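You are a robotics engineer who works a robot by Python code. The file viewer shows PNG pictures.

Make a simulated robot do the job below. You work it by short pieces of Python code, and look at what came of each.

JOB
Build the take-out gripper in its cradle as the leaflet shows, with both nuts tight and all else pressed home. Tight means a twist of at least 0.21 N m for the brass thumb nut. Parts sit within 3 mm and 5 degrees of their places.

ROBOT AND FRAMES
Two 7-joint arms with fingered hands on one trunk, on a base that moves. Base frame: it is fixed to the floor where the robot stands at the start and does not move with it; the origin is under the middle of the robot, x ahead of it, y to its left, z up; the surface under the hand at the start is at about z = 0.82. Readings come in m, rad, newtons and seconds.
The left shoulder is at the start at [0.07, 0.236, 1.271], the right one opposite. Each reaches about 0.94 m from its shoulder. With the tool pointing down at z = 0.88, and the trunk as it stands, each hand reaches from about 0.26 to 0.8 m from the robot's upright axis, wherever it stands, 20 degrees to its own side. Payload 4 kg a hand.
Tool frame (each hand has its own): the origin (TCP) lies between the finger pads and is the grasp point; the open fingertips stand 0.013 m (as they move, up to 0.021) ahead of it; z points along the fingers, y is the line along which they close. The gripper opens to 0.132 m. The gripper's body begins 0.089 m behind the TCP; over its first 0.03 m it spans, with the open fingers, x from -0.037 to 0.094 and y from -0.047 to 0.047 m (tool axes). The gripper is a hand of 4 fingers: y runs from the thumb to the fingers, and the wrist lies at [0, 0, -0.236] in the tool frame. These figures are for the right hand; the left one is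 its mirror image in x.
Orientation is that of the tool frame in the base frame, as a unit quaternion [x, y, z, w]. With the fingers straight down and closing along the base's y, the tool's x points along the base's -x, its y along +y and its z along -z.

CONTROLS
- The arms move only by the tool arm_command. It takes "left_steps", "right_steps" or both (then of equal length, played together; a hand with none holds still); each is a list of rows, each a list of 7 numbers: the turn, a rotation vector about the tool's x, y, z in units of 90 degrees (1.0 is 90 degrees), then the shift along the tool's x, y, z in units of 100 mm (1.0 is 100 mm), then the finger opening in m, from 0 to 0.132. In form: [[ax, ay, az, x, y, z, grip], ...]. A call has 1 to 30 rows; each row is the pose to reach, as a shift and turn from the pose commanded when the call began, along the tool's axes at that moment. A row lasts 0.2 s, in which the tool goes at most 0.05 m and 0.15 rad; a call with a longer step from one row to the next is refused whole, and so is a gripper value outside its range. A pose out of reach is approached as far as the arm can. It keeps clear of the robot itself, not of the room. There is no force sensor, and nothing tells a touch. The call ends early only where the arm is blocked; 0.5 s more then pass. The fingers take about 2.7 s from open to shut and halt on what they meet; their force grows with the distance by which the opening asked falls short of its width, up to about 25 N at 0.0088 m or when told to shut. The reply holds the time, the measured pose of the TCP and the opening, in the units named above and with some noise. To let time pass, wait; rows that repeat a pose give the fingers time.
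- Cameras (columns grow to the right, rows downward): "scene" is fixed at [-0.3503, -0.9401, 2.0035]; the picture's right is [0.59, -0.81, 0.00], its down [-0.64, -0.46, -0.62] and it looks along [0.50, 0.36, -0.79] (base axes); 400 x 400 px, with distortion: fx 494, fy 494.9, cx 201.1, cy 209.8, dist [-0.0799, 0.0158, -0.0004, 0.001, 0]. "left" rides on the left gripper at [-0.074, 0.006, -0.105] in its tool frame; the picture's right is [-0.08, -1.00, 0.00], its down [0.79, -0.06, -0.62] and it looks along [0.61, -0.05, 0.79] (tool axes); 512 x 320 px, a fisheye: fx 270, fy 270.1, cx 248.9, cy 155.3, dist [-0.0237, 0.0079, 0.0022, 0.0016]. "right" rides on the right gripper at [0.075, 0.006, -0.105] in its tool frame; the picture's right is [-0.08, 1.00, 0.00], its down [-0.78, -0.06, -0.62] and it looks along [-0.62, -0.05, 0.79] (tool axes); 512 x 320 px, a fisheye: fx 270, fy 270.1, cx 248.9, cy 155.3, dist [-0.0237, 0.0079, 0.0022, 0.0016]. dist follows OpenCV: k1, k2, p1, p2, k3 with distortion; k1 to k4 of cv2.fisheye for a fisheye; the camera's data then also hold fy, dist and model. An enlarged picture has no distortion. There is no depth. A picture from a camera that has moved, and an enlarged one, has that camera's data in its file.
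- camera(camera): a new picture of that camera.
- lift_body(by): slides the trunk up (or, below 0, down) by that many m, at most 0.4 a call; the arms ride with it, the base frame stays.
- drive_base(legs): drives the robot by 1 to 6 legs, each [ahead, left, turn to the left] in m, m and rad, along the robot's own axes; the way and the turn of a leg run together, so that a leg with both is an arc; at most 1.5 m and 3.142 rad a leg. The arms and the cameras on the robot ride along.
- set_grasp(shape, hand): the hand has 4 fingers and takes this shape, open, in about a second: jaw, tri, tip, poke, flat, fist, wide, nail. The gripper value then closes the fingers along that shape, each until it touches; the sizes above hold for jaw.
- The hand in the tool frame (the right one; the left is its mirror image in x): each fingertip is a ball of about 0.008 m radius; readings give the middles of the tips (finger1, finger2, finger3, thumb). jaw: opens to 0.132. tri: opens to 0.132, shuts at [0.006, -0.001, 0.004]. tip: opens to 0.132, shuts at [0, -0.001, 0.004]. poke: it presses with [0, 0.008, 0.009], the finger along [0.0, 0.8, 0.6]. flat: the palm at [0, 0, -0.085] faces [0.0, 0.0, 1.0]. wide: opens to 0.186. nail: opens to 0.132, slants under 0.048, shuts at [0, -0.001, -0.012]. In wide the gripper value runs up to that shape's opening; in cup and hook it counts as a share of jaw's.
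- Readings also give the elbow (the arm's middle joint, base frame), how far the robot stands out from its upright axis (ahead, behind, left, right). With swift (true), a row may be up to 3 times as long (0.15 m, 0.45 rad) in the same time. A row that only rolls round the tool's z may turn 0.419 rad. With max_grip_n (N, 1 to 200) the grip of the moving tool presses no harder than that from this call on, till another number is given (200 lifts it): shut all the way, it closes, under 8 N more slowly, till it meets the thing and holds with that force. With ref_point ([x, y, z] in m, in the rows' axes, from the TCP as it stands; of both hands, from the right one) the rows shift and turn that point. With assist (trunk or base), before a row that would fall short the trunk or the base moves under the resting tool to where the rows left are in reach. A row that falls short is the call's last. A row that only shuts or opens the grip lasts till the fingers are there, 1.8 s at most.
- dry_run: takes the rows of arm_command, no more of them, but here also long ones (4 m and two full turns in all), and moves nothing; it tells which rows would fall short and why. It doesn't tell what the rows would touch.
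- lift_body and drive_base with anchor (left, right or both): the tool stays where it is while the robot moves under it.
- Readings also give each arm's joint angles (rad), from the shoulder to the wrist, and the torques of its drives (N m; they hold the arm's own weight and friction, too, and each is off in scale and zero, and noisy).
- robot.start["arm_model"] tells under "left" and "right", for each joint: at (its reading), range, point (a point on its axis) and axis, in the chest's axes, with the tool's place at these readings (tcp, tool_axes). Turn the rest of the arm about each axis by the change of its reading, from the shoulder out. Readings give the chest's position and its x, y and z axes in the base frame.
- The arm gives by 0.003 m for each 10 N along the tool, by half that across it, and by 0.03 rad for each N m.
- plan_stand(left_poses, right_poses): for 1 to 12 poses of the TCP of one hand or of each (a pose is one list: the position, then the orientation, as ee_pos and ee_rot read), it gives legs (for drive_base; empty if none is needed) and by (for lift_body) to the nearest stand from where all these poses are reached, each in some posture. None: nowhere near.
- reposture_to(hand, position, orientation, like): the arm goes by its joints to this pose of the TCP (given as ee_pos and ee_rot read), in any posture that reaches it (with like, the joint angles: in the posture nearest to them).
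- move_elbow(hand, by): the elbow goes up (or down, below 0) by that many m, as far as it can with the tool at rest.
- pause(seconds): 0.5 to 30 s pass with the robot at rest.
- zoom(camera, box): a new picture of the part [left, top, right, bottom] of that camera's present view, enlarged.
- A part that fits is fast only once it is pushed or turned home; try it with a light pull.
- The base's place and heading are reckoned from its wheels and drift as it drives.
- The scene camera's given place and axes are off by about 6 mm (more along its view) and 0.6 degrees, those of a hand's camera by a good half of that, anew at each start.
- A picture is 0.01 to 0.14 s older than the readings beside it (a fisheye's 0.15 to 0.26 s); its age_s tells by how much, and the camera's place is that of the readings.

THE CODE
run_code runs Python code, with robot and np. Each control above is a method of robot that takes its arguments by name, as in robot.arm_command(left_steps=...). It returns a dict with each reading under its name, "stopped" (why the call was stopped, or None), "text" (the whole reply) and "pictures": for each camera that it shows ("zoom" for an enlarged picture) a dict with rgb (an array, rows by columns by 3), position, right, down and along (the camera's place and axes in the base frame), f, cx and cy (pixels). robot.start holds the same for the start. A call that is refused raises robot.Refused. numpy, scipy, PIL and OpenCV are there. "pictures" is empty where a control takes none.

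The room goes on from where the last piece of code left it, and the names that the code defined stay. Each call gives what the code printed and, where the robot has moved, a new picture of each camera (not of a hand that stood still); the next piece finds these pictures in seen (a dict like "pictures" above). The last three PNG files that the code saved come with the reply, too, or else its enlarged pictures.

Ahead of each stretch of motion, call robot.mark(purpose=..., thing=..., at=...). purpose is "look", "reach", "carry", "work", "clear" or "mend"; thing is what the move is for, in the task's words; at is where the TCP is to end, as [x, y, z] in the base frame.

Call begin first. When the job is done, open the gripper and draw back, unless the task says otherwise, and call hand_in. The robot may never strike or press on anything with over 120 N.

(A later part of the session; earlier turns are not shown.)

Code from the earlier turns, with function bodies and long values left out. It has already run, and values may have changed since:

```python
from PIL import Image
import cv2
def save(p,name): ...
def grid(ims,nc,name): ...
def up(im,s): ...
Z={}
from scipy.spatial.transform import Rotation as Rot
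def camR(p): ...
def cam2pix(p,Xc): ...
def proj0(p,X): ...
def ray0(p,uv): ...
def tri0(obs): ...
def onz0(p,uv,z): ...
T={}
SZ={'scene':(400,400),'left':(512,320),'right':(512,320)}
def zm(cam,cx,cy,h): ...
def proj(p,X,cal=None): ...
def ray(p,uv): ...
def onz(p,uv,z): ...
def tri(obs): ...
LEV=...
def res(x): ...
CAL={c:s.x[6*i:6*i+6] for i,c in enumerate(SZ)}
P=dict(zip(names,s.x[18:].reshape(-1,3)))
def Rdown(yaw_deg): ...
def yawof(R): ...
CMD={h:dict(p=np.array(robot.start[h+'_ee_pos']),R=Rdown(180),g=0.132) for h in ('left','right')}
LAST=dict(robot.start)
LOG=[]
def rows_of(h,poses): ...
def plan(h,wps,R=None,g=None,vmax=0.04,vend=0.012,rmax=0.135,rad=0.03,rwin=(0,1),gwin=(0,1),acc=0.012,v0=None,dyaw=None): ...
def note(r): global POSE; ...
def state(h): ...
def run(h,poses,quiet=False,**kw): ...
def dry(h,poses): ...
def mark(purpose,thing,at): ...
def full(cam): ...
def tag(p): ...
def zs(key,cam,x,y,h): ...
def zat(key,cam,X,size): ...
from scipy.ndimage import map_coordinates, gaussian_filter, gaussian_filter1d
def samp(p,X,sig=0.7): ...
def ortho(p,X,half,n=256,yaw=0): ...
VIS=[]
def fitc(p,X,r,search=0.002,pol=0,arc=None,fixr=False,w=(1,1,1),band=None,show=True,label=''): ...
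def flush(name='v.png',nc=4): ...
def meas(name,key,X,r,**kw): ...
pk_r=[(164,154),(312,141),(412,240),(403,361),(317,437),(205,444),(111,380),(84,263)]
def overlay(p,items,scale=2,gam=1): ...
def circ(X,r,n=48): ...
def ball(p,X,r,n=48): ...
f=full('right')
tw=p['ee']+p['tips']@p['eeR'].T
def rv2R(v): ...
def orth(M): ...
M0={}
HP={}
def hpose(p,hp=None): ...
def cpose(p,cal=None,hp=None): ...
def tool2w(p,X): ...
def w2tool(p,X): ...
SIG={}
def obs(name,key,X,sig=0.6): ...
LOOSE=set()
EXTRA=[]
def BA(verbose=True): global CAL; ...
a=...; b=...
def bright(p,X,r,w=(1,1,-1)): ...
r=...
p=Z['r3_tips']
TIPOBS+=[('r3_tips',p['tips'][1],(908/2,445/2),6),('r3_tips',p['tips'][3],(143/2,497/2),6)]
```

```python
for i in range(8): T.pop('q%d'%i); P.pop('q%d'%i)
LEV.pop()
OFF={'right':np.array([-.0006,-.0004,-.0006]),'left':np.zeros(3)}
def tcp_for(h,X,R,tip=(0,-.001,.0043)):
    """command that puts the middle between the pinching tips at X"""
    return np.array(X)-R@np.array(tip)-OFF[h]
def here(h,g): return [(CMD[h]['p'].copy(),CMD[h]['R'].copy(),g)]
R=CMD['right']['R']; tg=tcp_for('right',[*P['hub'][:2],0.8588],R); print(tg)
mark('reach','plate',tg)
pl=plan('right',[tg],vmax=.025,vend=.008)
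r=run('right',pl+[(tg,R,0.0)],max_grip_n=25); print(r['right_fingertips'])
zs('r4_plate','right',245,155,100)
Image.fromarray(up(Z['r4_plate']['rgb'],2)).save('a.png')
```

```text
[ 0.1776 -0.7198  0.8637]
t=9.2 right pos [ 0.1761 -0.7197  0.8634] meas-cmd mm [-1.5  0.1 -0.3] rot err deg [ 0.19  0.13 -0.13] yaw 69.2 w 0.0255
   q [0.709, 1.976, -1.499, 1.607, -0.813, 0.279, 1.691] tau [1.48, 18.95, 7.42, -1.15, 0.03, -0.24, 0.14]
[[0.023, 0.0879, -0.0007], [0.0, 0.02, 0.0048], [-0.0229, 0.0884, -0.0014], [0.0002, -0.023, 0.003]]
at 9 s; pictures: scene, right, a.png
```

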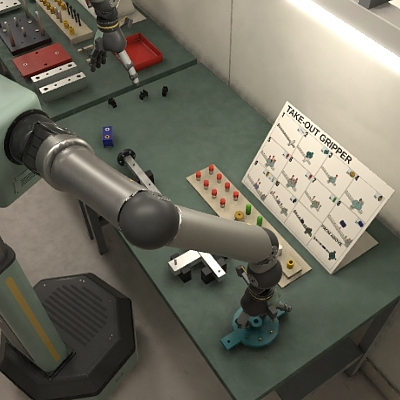

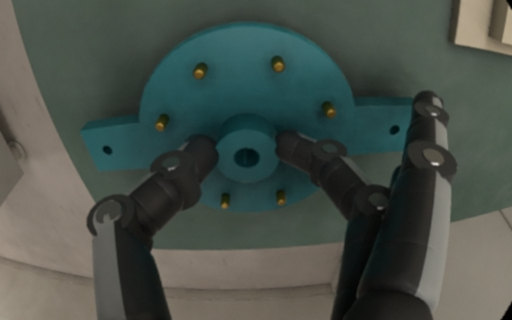

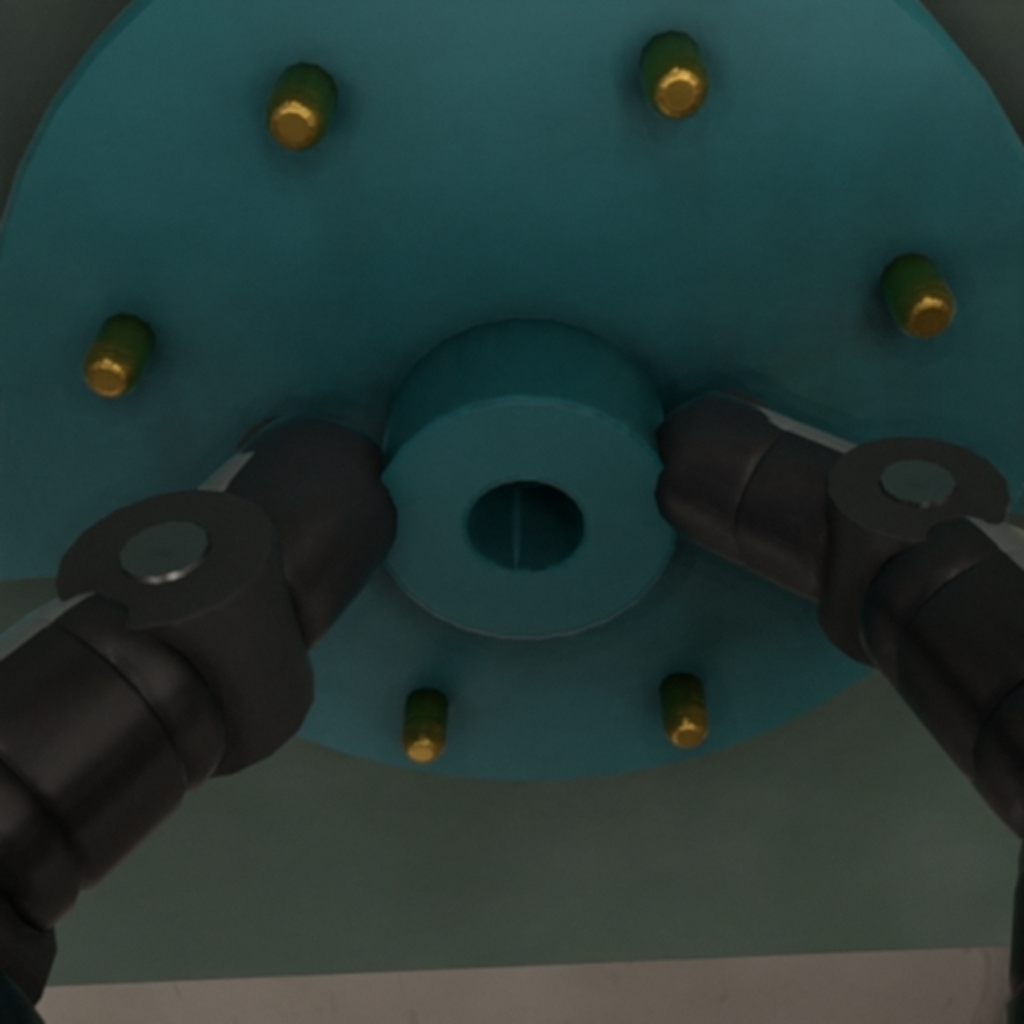

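```python
ctr=(P['studN']+P['studF'])/2
tg2=tcp_for('right',[*ctr[:2],0.8588+0.101],R)
mark('carry','plate',tg2-[0,0,.06])
pl=plan('right',[CMD['right']['p']+[0,0,.101],tg2],vmax=.03,vend=.006,rad=.06,acc=.008)
r=run('right',pl); r=robot.pause(seconds=0.5); note(r); state('right'); print(r['right_fingertips'])
ims=[zs('r6_N','right',125,115,50),zs('r6_F','right',385,105,50),zs('r6_c','right',250,110,110),zs('l6','left',440,175,45)]
grid(ims,2,'a.png')
```

```text
t=12.5 right pos [ 0.2657 -0.487   0.9662] meas-cmd mm [0.2 0.9 1.5] rot err deg [ 0.19  0.13 -0.13] yaw 69.2 w 0.0245
   q [0.742, 1.988, -0.953, 2.347, -1.239, 0.105, 2.412] tau [4.34, 13.46, 7.84, -0.05, 0.08, -0.07, 0.12]
t=13.0 right pos [ 0.2658 -0.4872  0.9662] meas-cmd mm [0.3 0.7 1.5] rot err deg [ 0.35  0.1  -0.13] yaw 69.2 w 0.0245
   q [0.742, 1.988, -0.953, 2.347, -1.237, 0.105, 2.41] tau [4.05, 13.6, 8.2, 0.0, 0.05, -0.19, 0.13]
[[0.0225, 0.0781, 0.0042], [-0.0001, 0.0191, 0.0048], [-0.024, 0.0785, 0.0038], [0.0005, -0.0208, 0.0027]]
at 13 s; pictures: scene, right, a.png
```

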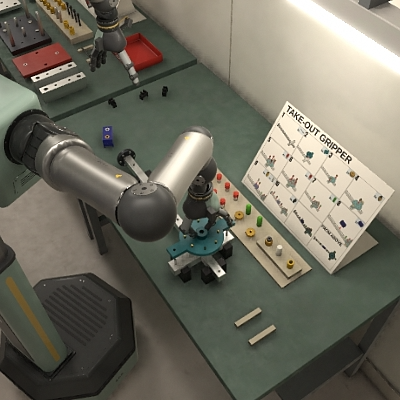

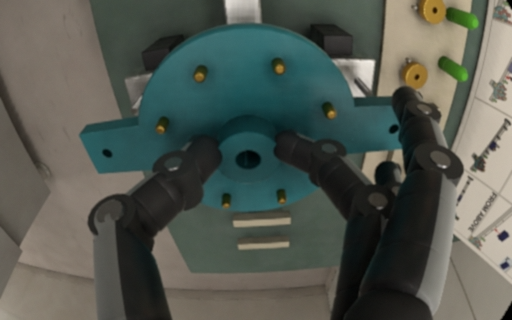

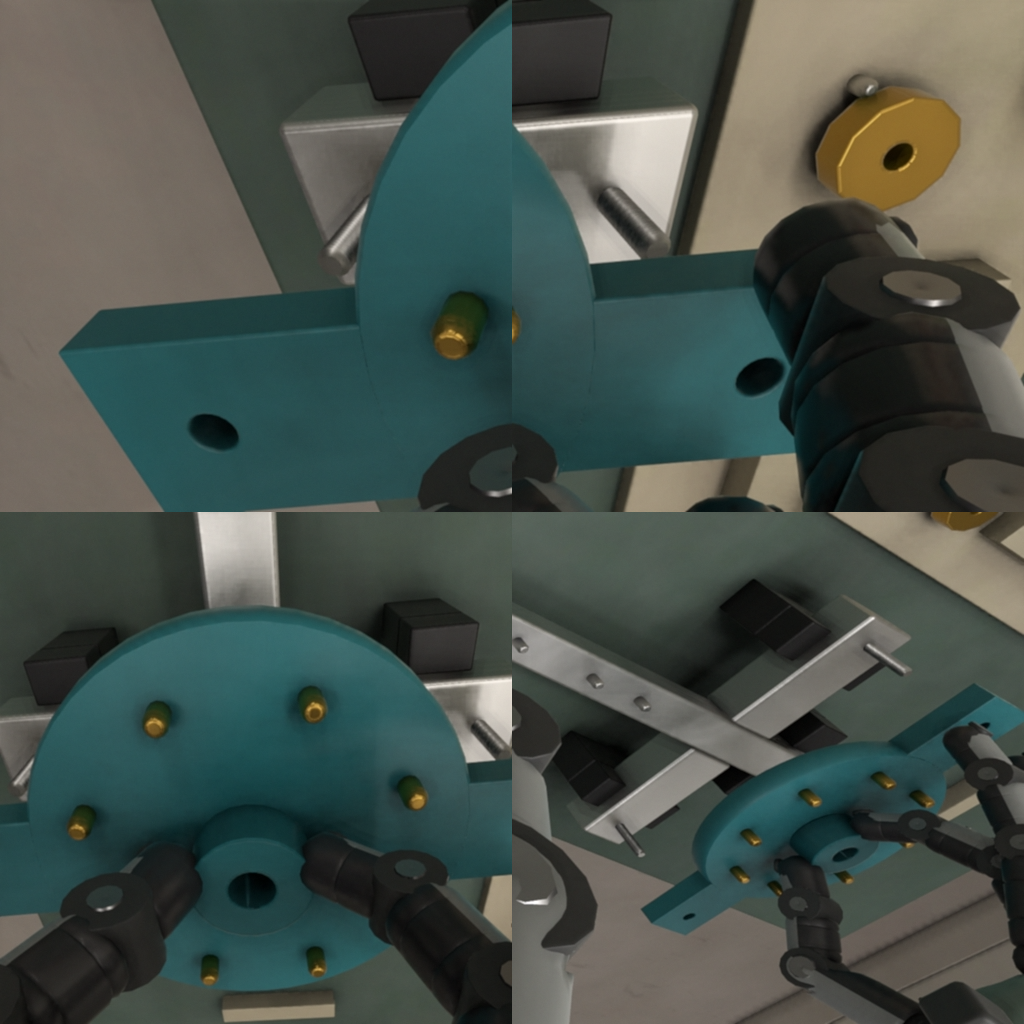

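```python
d=np.array([.0896,.2324,.1028])
hN,hF,hb=P['holeN']+d,P['holeF']+d,P['hub']+d
ims=[zat('r6_sN','right',P['studN']-[0,0,.01],.02),zat('r6_sF','right',P['studF']-[0,0,.01],.02),zat('l6_sN','left',P['studN']-[0,0,.01],.03),zat('l6_sF','left',P['studF']-[0,0,.01],.03)]
ims=[overlay(Z[k],[(circ(P[s],.003),(0,255,0)),(circ(P[s]-[0,0,.026],.003),(0,255,0))],1) for k,s in [('r6_sN','studN'),('r6_sF','studF'),('l6_sN','studN'),('l6_sF','studF')]]
grid(ims,2,'a.png')
zat('s6','scene',(hb+ctr)/2,.11); Image.fromarray(up(Z['s6']['rgb'],2)).save('b.png')
for nm,X,rr in [('hN6',hN,.0035),('hF6',hF,.0035),('hub6',hb,.006)]:
    for cam in ('right','scene','left'):
        key=cam[0]+'6_'+nm; zat(key,cam,X,.02 if cam=='right' else .035)
        print(nm,cam,meas(nm,key,X,rr,pol=1,search=.003,fixr=cam=='left'))
flush(nc=3)
```

```text
Traceback (most recent call last):
  File "code12", line 18, in zat
    f=full(cam); uv=proj(f,X)[0]; d=np.linalg.norm(X-f['position']); return zs(key,cam,uv[0],uv[1],max(6,size/d*f['f']))
                    ~~~~^^^^^
  File "code9", line 23, in proj
    o,R=cpose(p,cal); return cam2pix(p,(np.atleast_2d(X)-o)@R)
        ~~~~~^^^^^^^
  File "code17", line 16, in cpose
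    o,R=hpose(p,hp); m,Rm=M0[p['cam']]; return o+R@(m+Rm@c[3:]), R@Rm@rv2R(c[:3])
        ~~~~~^^^^^^
  File "code17", line 11, in hpose
    d=(hp if hp is not None else HP).get((p['cam'],p['pose']),np.zeros(6)); return p['ee']+d[3:], rv2R(d[:3])@p['eeR']
                                                   ~^^^^^^^^
KeyError: 'pose'
at 13 s; pictures: none, as the robot has not moved
```

```python
def full(cam):
    p=robot.camera(camera=cam)['pictures'][cam]; p['cam']=cam; return tag(p)
# the left hand has stood still: its pictures share the first pose's estimate
STILL={'left':Z['l0_block']}
_tag=tag
def tag(p):
    p=_tag(p); s=STILL.get(p['cam'])
    if s is not None:
        for k in ('pose','ee','eeR','position','right','down','along'): p[k]=s[k]
    return p
ims=[zat('r6_sN','right',P['studN']-[0,0,.01],.02),zat('r6_sF','right',P['studF']-[0,0,.01],.02),zat('l6_sN','left',P['studN']-[0,0,.01],.03),zat('l6_sF','left',P['studF']-[0,0,.01],.03)]
ims=[overlay(Z[k],[(circ(P[s],.003),(0,255,0)),(circ(P[s]-[0,0,.026],.003),(0,255,0))],1) for k,s in [('r6_sN','studN'),('r6_sF','studF'),('l6_sN','studN'),('l6_sF','studF')]]
grid(ims,2,'a.png')
zat('s6','scene',(hb+ctr)/2,.11); Image.fromarray(up(Z['s6']['rgb'],2)).save('b.png')
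for nm,X,rr in [('hN6',hN,.0035),('hF6',hF,.0035),('hub6',hb,.006)]:
    for cam in ('right','scene','left'):
        key=cam[0]+'6_'+nm; zat(key,cam,X,.02 if cam=='right' else .035)
        print(nm,cam,meas(nm,key,X,rr,pol=1,search=.003,fixr=cam=='left'))
flush(nc=3)
```

```text
hN6 right (array([ 0.184 , -0.461 ,  0.9516]), np.float64(0.0034185637914217137))
hN6 scene (array([ 0.1837, -0.4594,  0.9516]), np.float64(0.003488909722174967))
hN6 left (array([ 0.1818, -0.462 ,  0.9516]), 0.0035)
hF6 right (array([ 0.3433, -0.5168,  0.9516]), np.float64(0.0033422549363271666))
hF6 scene (array([ 0.3416, -0.5143,  0.9516]), np.float64(0.0038727193120545174))
hF6 left (array([ 0.3433, -0.5144,  0.9516]), 0.0035)
hub6 right (array([ 0.2654, -0.49  ,  0.9679]), np.float64(0.005974664556404327))
hub6 scene (array([ 0.262 , -0.49  ,  0.9679]), np.float64(0.0060982371719352085))
hub6 left (array([ 0.2631, -0.4891,  0.9679]), 0.006)
at 13 s; pictures: a.png, b.png, v.png
```

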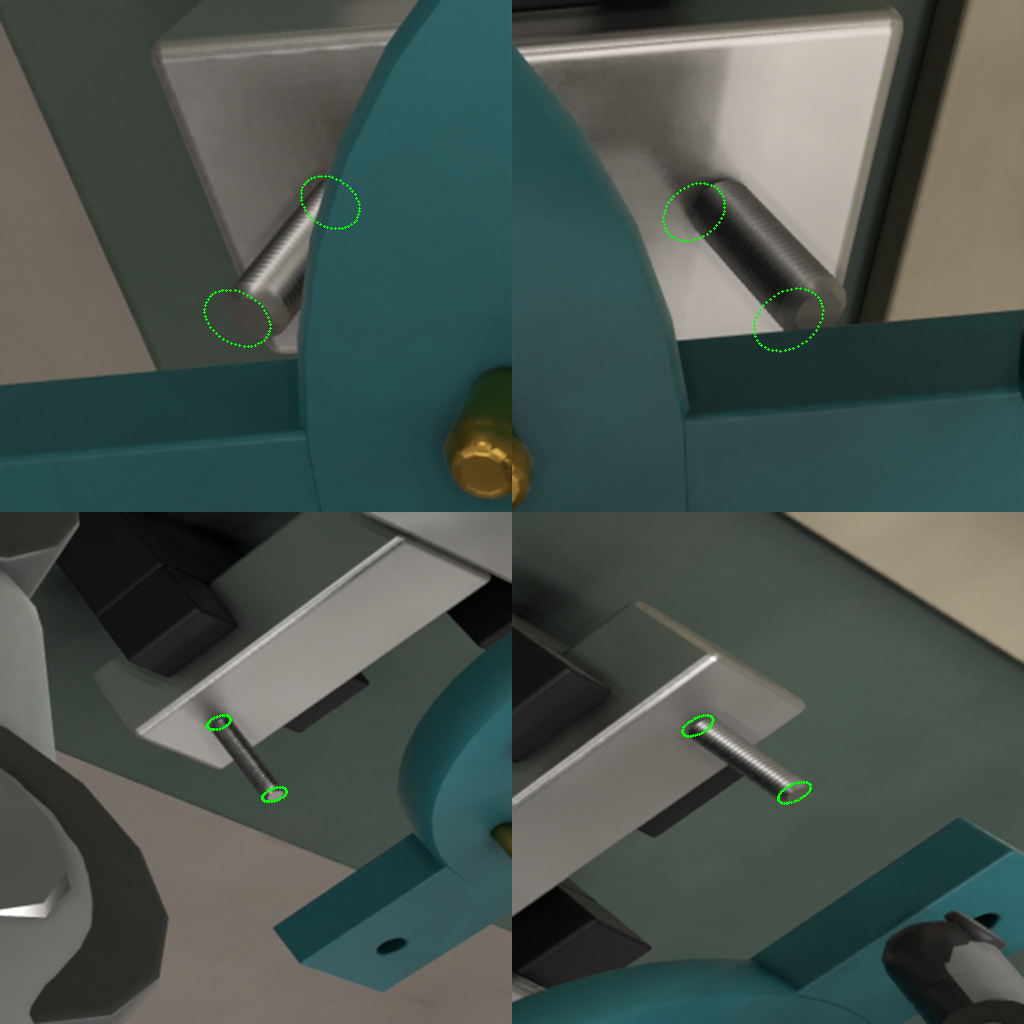

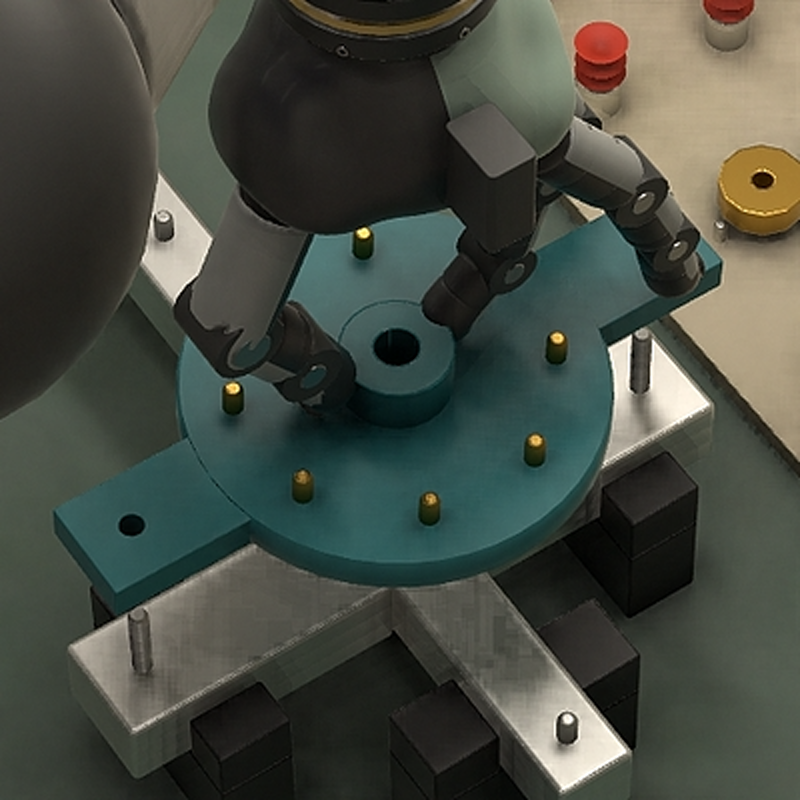

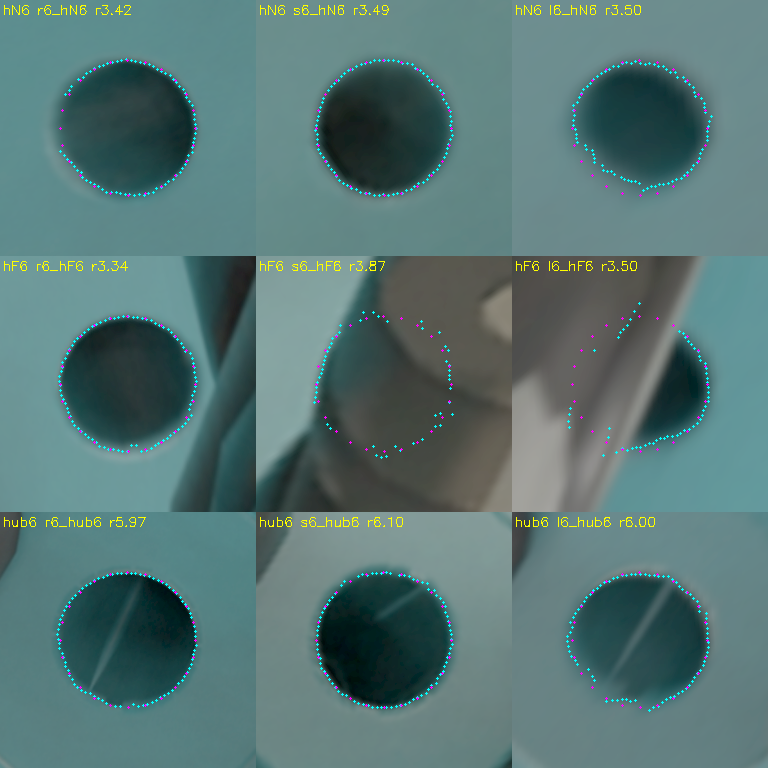

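```python
T['hF6']=[o for o in T['hF6'] if o[0][0]=='r']
def crop(key,X,half=24,scale=5,items=(),gam=1,label=None):
    """patch round X's image, grid ticks every 10 px; green cross at X"""
    p=Z[key]; u,v=proj(p,X)[0]; M=np.array([[scale,0,half*scale-scale*u],[0,scale,half*scale-scale*v]])
    im=cv2.warpAffine(p['rgb'],M,(2*half*scale,2*half*scale),flags=cv2.INTER_CUBIC); im=np.clip(255*(im/255.)**gam,0,255).astype(np.uint8)
    c=half*scale; cv2.drawMarker(im,(c,c),(0,255,0),cv2.MARKER_CROSS,7,1)
    for pts,col in items:
        for a,b in proj(p,pts): cv2.circle(im,(int(round(c+(a-u)*scale)),int(round(c+(b-v)*scale))),1,col,-1)
    cv2.putText(im,label or key,(2,12),0,.42,(255,255,0),1); return im
def peg(X,r=.003,rt=.0018,ch=.0012,h=.008,n=20):
    X=np.array(X); return [(circ(X,rt,n),(0,255,0)),(circ(X-[0,0,ch],r,n),(255,0,255)),(circ(X-[0,0,h],r,n),(0,255,255))]
zat('s6_sN','scene',P['studN'],.03); zat('s6_sF','scene',P['studF'],.03); zat('s6_p7','scene',P['p7'],.03);zat('l6_p6','left',P['p6'],.03)
T['studN']+=[('r6_sN',(257,313))];T['studF']+=[('r6_sF',(300,310))]
meas('nut2','r6_F',onz(Z['r6_F'],(387,156),.8467),.003,pol=1,search=.001,show=False)
D0=np.linalg.norm(P['holeN']-P['holeF']); D1=np.linalg.norm(P['holeN']-P['hub']); print(D0,D1,np.linalg.norm(P['holeF']-P['hub']),np.linalg.norm(P['studN']-P['studF']))
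nrm=np.linalg.norm
EXTRA=[(['holeN','holeF','hN6','hF6'],lambda a,b,c,d:(nrm(a-b)-nrm(c-d))/5e-5),(['holeN','holeF','studN','studF'],lambda a,b,c,d:(nrm(a-b)-nrm(c-d))/1e-4),
 (['holeN','hub','hN6','hub6'],lambda a,b,c,d:(nrm(a-b)-nrm(c-d))/5e-5),(['holeF','hub','hF6','hub6'],lambda a,b,c,d:(nrm(a-b)-nrm(c-d))/5e-5),
 (['holeN','holeF','hub'],lambda a,b,c:((a+b)/2-c)[:2]/1e-4),(['holeN','holeF','hub','hN6','hF6','hub6'],lambda a,b,c,d,e,f:(nrm((a+b)/2-c)-nrm((d+e)/2-f))/5e-5)]
BA()
print({k:P[k] for k in ('hub6','hN6','hF6','studN','studF')})
ims=[crop(k,P[s],*hs,items=peg(P[s],h=.026)) for k,s,hs in [('r6_sN','studN',(64,2)),('r6_sF','studF',(64,2)),('l6_sN','studN',(32,4)),('l6_sF','studF',(32,4)),('s6_sN','studN',(32,4)),('s6_sF','studF',(32,4))]]
ims+=[crop(k,P[s],32,4,items=peg(P[s])) for k,s in [('s6_p7','p7'),('l6_p6','p6')]]
grid(ims,4,'a.png')
```

```text
0.168841541505221 0.08597222849478461 0.08601456420682202 0.16871652131043666
cost 89.8 blocks 156 big []
scene [ 4.4 -4.6 13.3  0.7 -6.9 -7.2] +- [1.5 1.6 1.4 2.2 2.2 2. ]
left [ 0.7  1.  -2.1  5.  -1.9 -3. ] +- [1.8 1.7 1.8 1.1 1.2 1.2]
right [ 1.8 -4.   4.2  0.2 -4.5  0.8] +- [2.2 1.7 1.5 0.5 0.7 0.9]
('right', 6) [-1.4 -1.8  0.6 -0.8  0.4 -0.1]
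('right', 2) [ 0.1 -1.8 -1.1  0.7 -0.4  0.1]
('right', 3) [ 0.5  0.1  0.3  0.6 -0.3  0.2]
('right', 6) [-1.4 -1.8  0.6 -0.8  0.4 -0.1]
{'hub6': array([ 0.2632, -0.4901,  0.967 ]), 'hN6': array([ 0.1839, -0.46  ,  0.9524]), 'hF6': array([ 0.3422, -0.519 ,  0.9488]), 'studN': array([ 0.1855, -0.458 ,  0.9044]), 'studF': array([ 0.3433, -0.5184,  0.9044])}
at 13 s; pictures: a.png
```

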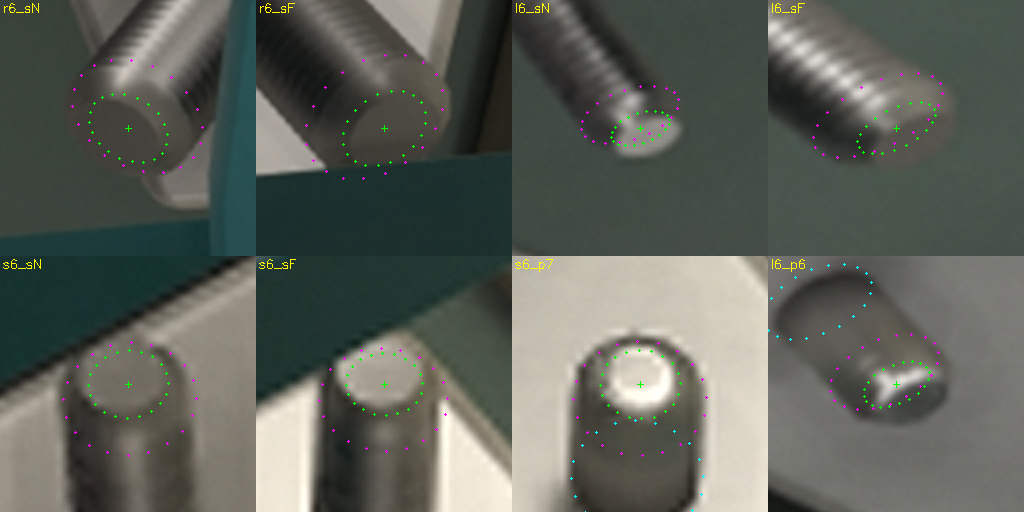

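```python
def shift(a,b):
    A=cv2.cvtColor(a,cv2.COLOR_RGB2GRAY).astype(np.float32);B=cv2.cvtColor(b,cv2.COLOR_RGB2GRAY).astype(np.float32)
    w=cv2.createHanningWindow(A.shape[::-1],cv2.CV_32F); return cv2.phaseCorrelate(A,B,w)
for k,(x,y,h) in dict(l0_block=(188,30,30),l0_beam1=(310,95,50),l0_cups=(438,52,42),l0_beam2=(380,135,45)).items():
    p=zm('left',x,y,h); print(k,shift(Z[k]['rgb'],p['rgb']),p['f'])
p=zm('scene',280,255,24); print(shift(Z['s0_ins']['rgb'],p['rgb']),p['f'])
for l in LOG: print(l['t'],l['left_ee_pos'],l['left_ee_rot'],l['chest position'],l['chest axes'][2],l['left_joint angles'])
```

```text
l0_block ((3.0229259805250877, -0.6626461539235038), 1.0767353968694806) 1623.6
l0_beam1 ((1.5893930088139712, -0.6230151460358115), 0.9887360305874608) 1196.5
l0_cups ((1.6451077993590957, -0.22763375901746485), 0.8968552943551913) 670.8
l0_beam2 ((0.9349253212426447, -0.02691475254738407), 0.9463084963499568) 1109.3
((0.004182706755869958, -0.04905408722041216), 0.9250389259338379) 4078.1
0.9 [0.4849, -0.024, 1.1413] [0.0, 1.0, 0.001, -0.001] [0.0035, -0.0026, 1.2708] [0.0029, -0.0018, 1.0] [2.353, 0.075, -2.012, 1.665, -1.121, 0.74, -1.555]
5.2 [0.4848, -0.0239, 1.1413] [0.0, 1.0, 0.001, -0.001] [0.0022, -0.0026, 1.2723] [0.002, -0.0024, 1.0] [2.349, 0.077, -2.014, 1.665, -1.119, 0.738, -1.557]
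5.7 [0.4848, -0.0241, 1.1413] [0.0, 1.0, 0.001, -0.001] [0.0022, -0.0028, 1.2723] [0.0021, -0.0025, 1.0] [2.349, 0.075, -2.014, 1.665, -1.119, 0.738, -1.557]
9.2 [0.4849, -0.0245, 1.1412] [0.0, 1.0, 0.001, -0.001] [0.0032, -0.0047, 1.2717] [0.0022, -0.003, 1.0] [2.349, 0.077, -2.014, 1.665, -1.119, 0.738, -1.557]
12.5 [0.4848, -0.0242, 1.1413] [0.0, 1.0, 0.001, -0.001] [0.0035, -0.0037, 1.2703] [0.0025, -0.0023, 1.0] [2.351, 0.075, -2.014, 1.665, -1.121, 0.74, -1.557]
13.0 [0.485, -0.0241, 1.1412] [0.0, 1.0, 0.001, -0.001] [0.0036, -0.0037, 1.2703] [0.0025, -0.0023, 1.0] [2.351, 0.075, -2.014, 1.665, -1.121, 0.74, -1.557]
at 13 s; pictures: 140_zoom.png, 141_zoom.png, 142_zoom.png
```

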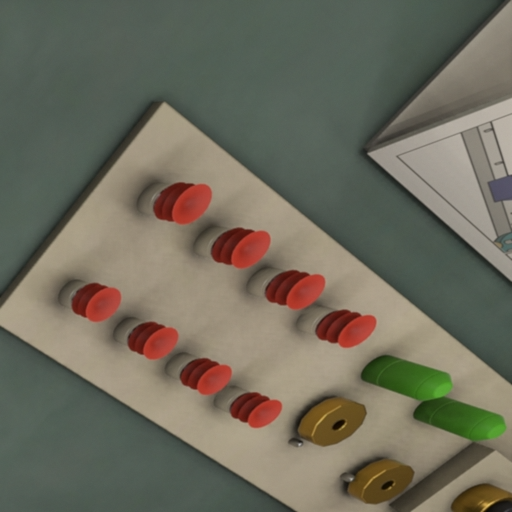

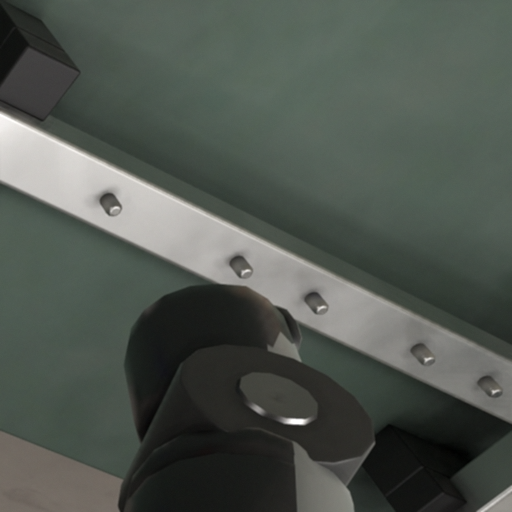

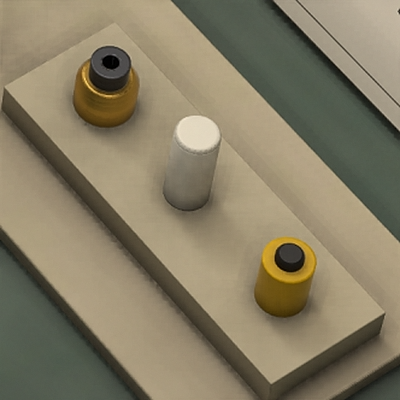

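```python
from scipy.spatial import ConvexHull
from scipy.optimize import minimize
tag=_tag; STILL={}
def hullpts(p,X,prof,nobase=True,n=90,axis=None):
    pts=[];lab=[]
    for i,(r,dz) in enumerate(prof):
        c=circ([0,0,dz],r,60)
        if axis is not None: c=c@axis.T
        pts.append(np.array(X)+c); lab+=[i]*60
    uv=proj(p,np.concatenate(pts)); v=ConvexHull(uv).vertices; Q=[];N=[];W=[]
    L=sum(nrm(uv[v[i]]-uv[v[i-1]]) for i in range(len(v)))
    for i in range(len(v)):
        a,b=v[i-1],v[i]
        if nobase and lab[a]==lab[b]==len(prof)-1: continue
        d=uv[b]-uv[a]; l=nrm(d); m=max(1,int(l/L*n))
        for t in (np.arange(m)+.5)/m: Q.append(uv[a]+t*d);N.append([d[1]/l,-d[0]/l]);W.append(l/m)
    return np.array(Q),np.array(N),np.array(W)
def samp2(p,uv):
    if 'sm' not in p: p['sm']=gaussian_filter(p['rgb'].astype(np.float32),(.7,.7,0))
    sh=uv.shape[:-1]; uv=uv.reshape(-1,2)
    return np.stack([map_coordinates(p['sm'][...,c],[uv[:,1],uv[:,0]],order=1,mode='nearest') for c in range(3)],-1).reshape(*sh,3)
def edgescore(p,Q,N,W,S,d):
    G=samp2(p,Q[None]+S[:,None]+N[None]*d)-samp2(p,Q[None]+S[:,None]-N[None]*d)
    return (np.sqrt(nrm(G,axis=-1)+1)*W).sum(1)/W.sum()
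def fith(p,X,prof,search=.0015,nobase=True,label='',show=True,axis=None):
    X=np.array(X,float); Q,N,W=hullpts(p,X,prof,nobase,axis=axis); u0=proj(p,X)[0]
    ppm=np.max([nrm(proj(p,X+.001*e)[0]-u0) for e in np.eye(3)]); R=search*1000*ppm; d=max(.8,min(R/10,2)); s=np.zeros(2)
    for rr,n in ((R,21),(R/8,9),(R/30,7)):
        g=np.linspace(-rr,rr,n); S=s+np.stack(np.meshgrid(g,g),-1).reshape(-1,2); sc=edgescore(p,Q,N,W,S,d); s=S[sc.argmax()]; d=max(.8,.12*ppm)
    if show:
        c=(Q.min(0)+Q.max(0))/2+s; half=np.ptp(Q,axis=0).max()*.65+2; k=128/half; M=np.array([[k,0,128-k*c[0]],[0,k,128-k*c[1]]])
        im=cv2.warpAffine(p['rgb'],M,(256,256),flags=cv2.INTER_CUBIC)
        if im.mean()<80: im=np.clip(255*(im/255.)**.6,0,255).astype(np.uint8)
        for q in Q[::2]+s: cv2.circle(im,tuple(int(round(a)) for a in 128+k*(q-c)),1,(0,255,0),-1)
        cv2.drawMarker(im,tuple(int(round(a)) for a in 128+k*(u0+s-c)),(255,0,255),cv2.MARKER_CROSS,7,1)
        cv2.putText(im,label,(2,12),0,.42,(255,255,0),1); VIS.append(im)
    return u0+s,sc.max()
def mh(name,key,prof,X=None,sig=.5,**kw):
    X=P[name] if X is None else X
    uv,sc=fith(Z[key],X,prof,label=name+' '+key,**kw); T.setdefault(name,[]); T[name]=[o for o in T[name] if o[0]!=key]+[(key,tuple(uv))]; P.setdefault(name,np.array(X)); SIG[name,key]=sig
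    return uv
# size of a peg and of a stud from the sharpest views
for key,nm,h in [('s6_p7','p7',.007),('l6_p6','p6',.007),('r0_block','p1',.007),('r6_sN','studN',.006),('l6_sF','studF',.02),('s6_sF','studF',.02)]:
    best=max((fith(Z[key],P[nm],[(rt,0),(r,-ch),(r,-h)],show=False,search=.002)[1],r,rt,ch) for r in (.0028,.0029,.003,.0031) for rt in (.0014,.0017,.002) for ch in (.0012,.0018,.0024))
    print(key,best)
```

```text
s6_p7 (np.float64(10.052110648849922), 0.003, 0.002, 0.0012)
l6_p6 (np.float64(5.6850710537028935), 0.0029, 0.0014, 0.0018)
r0_block (np.float64(10.67867923482), 0.0029, 0.0017, 0.0012)
r6_sN (np.float64(4.7725640605147905), 0.0028, 0.002, 0.0018)
l6_sF (np.float64(4.877685817782584), 0.0028, 0.002, 0.0018)
s6_sF (np.float64(10.528985501122982), 0.0029, 0.002, 0.0024)
at 13 s; pictures: none, as the robot has not moved
```

```python
PEG=[(.0017,0),(.0029,-.0015),(.0029,-.006)]
STUD=[(.0018,0),(.0029,-.0016),(.0029,-.018)]
for k in [k for k in Z if k.startswith('l6')]:
    p=Z[k]; p['pose']=6; p['ee']=np.array(LAST['left_ee_pos']); f=full('left'); p['position']=f['position']
    for a in ('right','down','along','eeR'): p[a]=f[a]
for i in range(1,8):
    nm='p%d'%i; old=[a for a,b in T[nm]]
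    for a in old:
        mh(nm,a,PEG,X=onz(Z[a],dict(T[nm])[a],P[nm][2]),search=.0008,sig=.5,show=a[0]!='s')
    if i<7:
        zat('l6_'+nm,'left',P[nm],.035); mh(nm,'l6_'+nm,PEG,search=.002)
flush('a.png',5)
for nm in ('studN','studF'):
    for a in [a for a,b in T[nm]]+['l6_s'+nm[-1],'s6_s'+nm[-1]]:
        mh(nm,a,STUD if a[0]!='r' else STUD[:2]+[(.0029,-.008)],search=.0015)
for nm in ('nut1','nut2'):
    zat('l6_'+nm,'left',P[nm],.035); zat('s6_'+nm,'scene',P[nm],.035)
    for a in [a for a,b in T[nm] if a[0]!='s']+['l6_'+nm,'s6_'+nm]:
        print(nm,a,meas(nm,a,P[nm],.0033,pol=1,search=.002,show=False))
flush('b.png',5)
BA(); print({k:P[k] for k in ('hub6','hN6','hF6','studN','studF')})
```

```text
nut1 r0_nuts (array([ 0.451 , -0.4935,  0.846 ]), np.float64(0.003418716710978087))
nut1 l0_nuts (array([ 0.4505, -0.4926,  0.846 ]), np.float64(0.0030403728858640444))
nut1 l6_nut1 (array([ 0.4505, -0.4939,  0.846 ]), np.float64(0.0032815658518059263))
nut1 s6_nut1 (array([ 0.4503, -0.4936,  0.846 ]), np.float64(0.0033715835852035528))
nut2 r0_nuts (array([ 0.416 , -0.5551,  0.846 ]), np.float64(0.00376149458505658))
nut2 l0_nuts (array([ 0.4159, -0.5543,  0.846 ]), np.float64(0.002968932856117386))
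nut2 r6_F (array([ 0.4159, -0.5553,  0.846 ]), np.float64(0.003265062213157046))
nut2 l6_nut2 (array([ 0.4159, -0.5556,  0.846 ]), np.float64(0.003233463315518664))
nut2 s6_nut2 (array([ 0.4156, -0.5552,  0.846 ]), np.float64(0.0033941932470312247))
cost 334.4 blocks 171 big [(('p2', 's0_b1'), [-0.7, -5.7]), (('p3', 'l0_beam2'), [3.9, 4.7]), (('p4', 'l0_beam2'), [3.8, 4.2]), (('p5', 'l0_beam2'), [4.1, 3.9]), (('p6', 'l0_beam2'), [4.7, 4.6]), (('studN', 'l0_cr2'), [-2.2, -3.5]), (('studN', 'l6_sN'), [8.0, 13.1]), (('studF', 'l0_cr2'), [-9.5, -7.8]), (('studF', 'r6_sF'), [13.7, 7.5]), (('studF', 'l6_sF'), [6.0, 5.0]), (('studF', 's6_sF'), [-4.6, -0.1]), (('hub6', 'r6_hub6'), [-3.6, 0.8])]
scene [ 6.7 -2.3 11.1 -2.8 -3.9 -6.7] +- [1.3 1.4 1.3 1.8 1.9 1.9]
left [ 3.7  1.9 -2.5  5.  -0.  -2.4] +- [1.4 1.5 1.6 1.  1.1 1.2]
right [ 1.9 -3.4  5.1  0.1 -4.6  0.4] +- [2.  1.5 1.4 0.4 0.7 0.9]
('right', 6) [-1.  -3.3 -1.6 -0.7  0.4 -0.3]
('right', 3) [ 0.6  0.5  1.1  0.6 -0.3  0.3]
('left', 6) [ 0.2  0.5  0.4  0.   0.3 -0.3]
('right', 6) [-1.  -3.3 -1.6 -0.7  0.4 -0.3]
{'hub6': array([ 0.2631, -0.4898,  0.9669]), 'hN6': array([ 0.1839, -0.4596,  0.952 ]), 'hF6': array([ 0.3423, -0.5185,  0.9494]), 'studN': array([ 0.1854, -0.4574,  0.9043]), 'studF': array([ 0.3436, -0.5169,  0.904 ])}
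at 13 s; pictures: a.png, b.png
```

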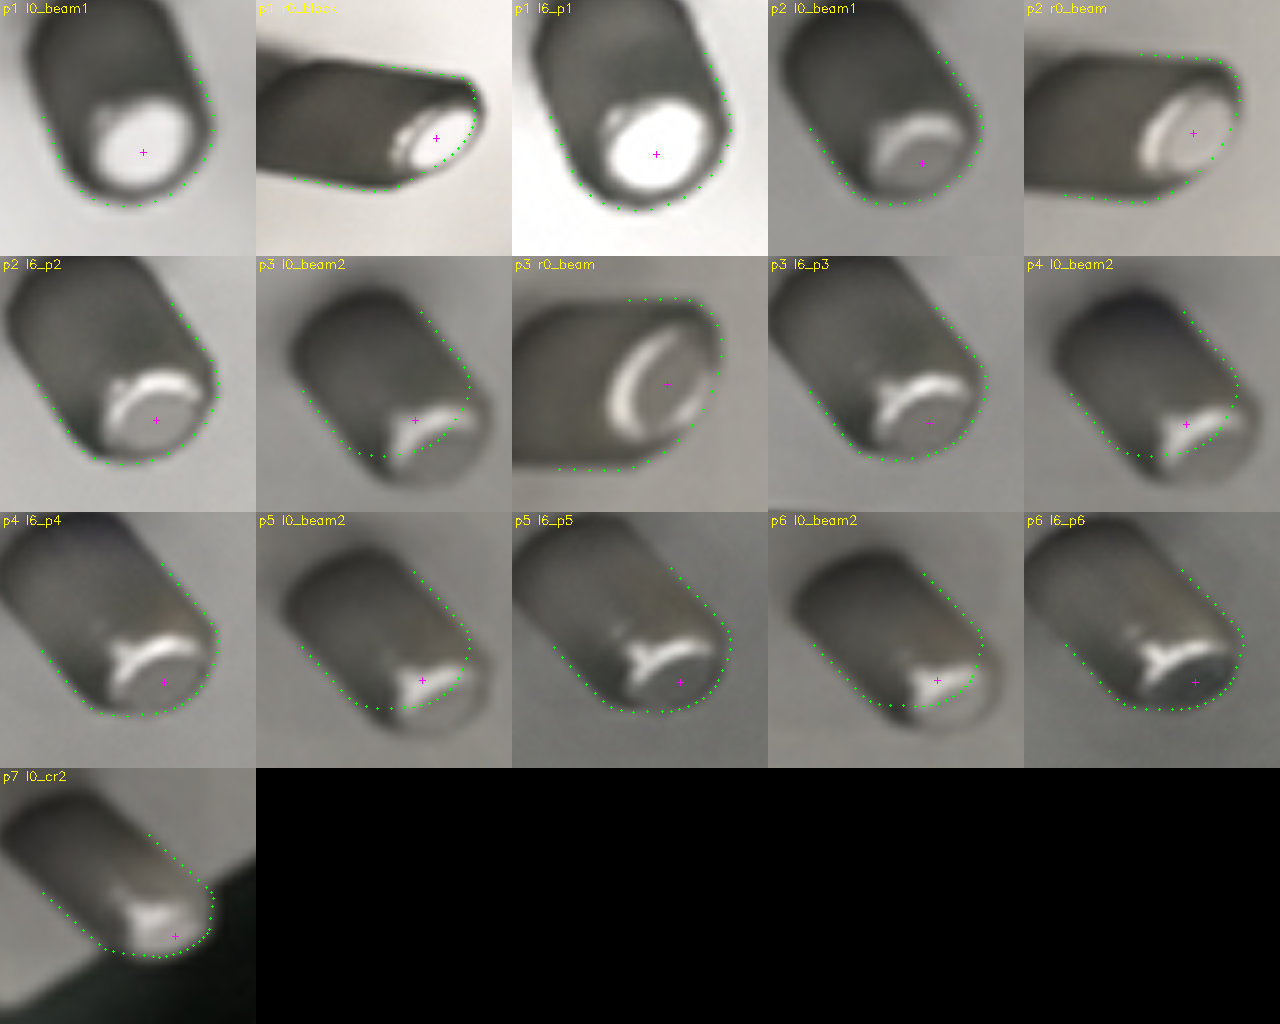

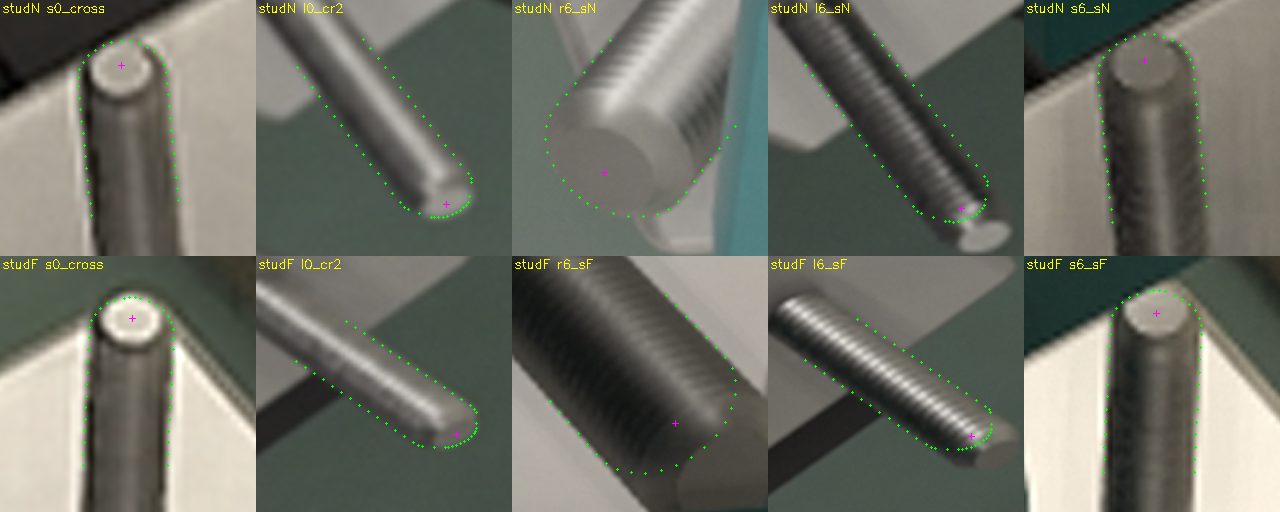

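```python
def setobs(name,key,uv,sig=1.0): T[name]=[o for o in T.get(name,[]) if o[0]!=key]+[(key,tuple(uv))]; SIG[name,key]=sig
def drop(name,key): T[name]=[o for o in T[name] if o[0]!=key]
def nudge(name,key,prof,d,sig=.8):
    Q,_,_=hullpts(Z[key],P[name],prof); k=128/(np.ptp(Q,axis=0).max()*.65+2); setobs(name,key,np.array(dict(T[name])[key])+np.array(d)/k,sig)
for nm,d in [('p3',(26,33)),('p4',(28,33)),('p5',(27,28)),('p6',(27,26))]: nudge(nm,'l0_beam2',PEG,d)
drop('p2','s0_b1'); nudge('studN','l6_sN',STUD,(24,27)); nudge('studF','l6_sF',STUD,(25,17)); setobs('studF','r6_sF',(303.5,309.5),2); nudge('studF','l0_cr2',STUD,(-3,-2)); nudge('studF','s6_sF',STUD,(-1,1))
BA(); print({k:P[k] for k in ('hub6','hN6','hF6','studN','studF')})
for nm in ('hub6','hN6','hF6','studN','studF'): print(nm,[(a,np.round(proj(Z[a],P[nm])[0]-b,1).tolist()) for a,b in T[nm]])
```

```text
cost 104.5 blocks 170 big []
scene [ 4.8 -3.5 12.8 -0.9 -6.4 -6.7] +- [1.2 1.3 1.3 1.8 1.9 1.9]
left [ 1.4  0.8 -2.5  5.3 -1.4 -3. ] +- [1.4 1.5 1.5 0.9 1.1 1.1]
right [ 2.4 -3.7  4.7  0.  -4.5  0.7] +- [1.9 1.5 1.4 0.4 0.7 0.9]
('right', 6) [-1.1 -1.7  0.2 -0.9  0.4 -0.3]
('right', 3) [ 0.6  0.1  0.6  0.7 -0.3  0.3]
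('left', 6) [ 1.   0.9  0.2  0.  -0.   0. ]
('right', 6) [-1.1 -1.7  0.2 -0.9  0.4 -0.3]
{'hub6': array([ 0.2631, -0.4899,  0.9669]), 'hN6': array([ 0.1839, -0.4597,  0.9524]), 'hF6': array([ 0.3421, -0.5188,  0.9487]), 'studN': array([ 0.1854, -0.4576,  0.9053]), 'studF': array([ 0.3432, -0.5179,  0.9053])}
hub6 [('r6_hub6', [-0.8, 0.3]), ('s6_hub6', [-0.1, -0.2]), ('l6_hub6', [0.3, -0.6])]
hN6 [('r6_hN6', [-0.1, 0.1]), ('s6_hN6', [0.0, -0.1]), ('l6_hN6', [0.1, -0.4])]
hF6 [('r6_hF6', [-0.1, -0.0])]
studN [('s0_cross', [0.2, 0.5]), ('l0_cr2', [0.5, -0.1]), ('r6_sN', [0.4, -0.4]), ('s6_sN', [-0.3, 0.0]), ('l6_sN', [-0.5, 1.0])]
studF [('s0_cross', [0.1, 0.5]), ('l6_sF', [-0.4, 0.2]), ('r6_sF', [0.5, 1.9]), ('l0_cr2', [0.1, -0.2]), ('s6_sF', [-0.2, -1.3])]
at 13 s; pictures: none, as the robot has not moved
```

```python
def vert_h(p,uv_top,uv_bot,ztop):
    X=onz(p,uv_top,ztop); o,d=ray(p,uv_bot); t=(X-o)[:2]@d[:2]/(d[:2]@d[:2]); return X,ztop-(o+t*d)[2]
print(vert_h(Z['r2_hN'],(89,185),(116,159),P['holeN'][2]),vert_h(Z['r2_hF'],(416,146),(385,121),P['holeN'][2]))
def align(a,b):
    a=a/nrm(a);b=b/nrm(b);v=np.cross(a,b); return rv2R(v/max(nrm(v),1e-12)*np.arcsin(min(1,nrm(v))))
dR=align(P['hF6']-P['hN6'],P['studF']-P['studN']); mid=(P['hF6']+P['hN6'])/2; ctr=(P['studN']+P['studF'])/2
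print(np.degrees(Rot.from_matrix(dR).as_rotvec()))
goal=np.array([ctr[0]-.0001,ctr[1]-.0003,ctr[2]+.010+.002])
tcp=hpose(Z['r6_c'])[0]
tg=CMD['right']['p']+(goal+dR@(tcp-mid)-tcp); R=dR@CMD['right']['R']; print(tg-CMD['right']['p'])
pl=plan('right',[tg+[0,0,.012],tg],R,vmax=.012,vend=.004,rwin=(0,.6),rad=.01)
r=run('right',pl); r=robot.pause(seconds=0.5); note(r); state('right')
hN,hF=goal+(P['studN']-ctr),goal+(P['studF']-ctr); hb=goal+[0,0,.0163]
for nm,X,rr,cams in [('hN8',hN,.0035,('right','scene','left')),('hF8',hF,.0035,('right',)),('hub8',hb,.006,('right','scene','left'))]:
    for cam in cams:
        key=cam[0]+'8_'+nm; zat(key,cam,X,.02 if cam=='right' else .035)
        Y,_=meas(nm,key,X,rr,pol=1,search=.002,fixr=cam=='left'); print(nm,cam,(Y-X)*1000)
zat('l8','left',ctr,.1);zat('s8','scene',ctr,.1); grid([Z['l8']['rgb'],cv2.resize(Z['s8']['rgb'],(512,512))],2,'a.png'); flush()
```

```text
(array([ 0.0891, -0.6701,  0.8483]), np.float64(0.009701324755265639)) (array([ 0.2735, -0.7408,  0.8483]), np.float64(0.010787138553425502))
[-0.4376 -1.1458 -0.4096]
[ 0.0009  0.0014 -0.0332]
t=14.3 right pos [ 0.2659 -0.486   0.9329] meas-cmd mm [-0.5  0.5  1.4] rot err deg [0.1  0.22 0.19] yaw 69.1 w 0.0245
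   q [0.71, 1.955, -1.042, 2.335, -1.15, -0.003, 2.402] tau [3.34, 13.09, 7.73, 1.2, 0.12, -0.3, 0.15]
t=14.8 right pos [ 0.2662 -0.486   0.932 ] meas-cmd mm [-0.2  0.5  0.5] rot err deg [0.1  0.22 0.19] yaw 69.1 w 0.0245
   q [0.712, 1.958, -1.045, 2.335, -1.147, -0.003, 2.4] tau [4.09, 14.2, 7.78, 0.8, -0.01, -0.18, 0.13]
hN8 right [ 0.277  -1.0673  0.    ]
hN8 scene [-0.5208 -1.8346  0.    ]
hN8 left [-1.0363 -2.6663  0.    ]
hF8 right [-0.0056  0.7013  0.    ]
hub8 right [ 0.3288 -0.732   0.    ]
hub8 scene [-0.6626 -1.4665  0.    ]
hub8 left [-0.9726 -2.6105  0.    ]
at 15 s; pictures: scene, right, a.png, v.png
```

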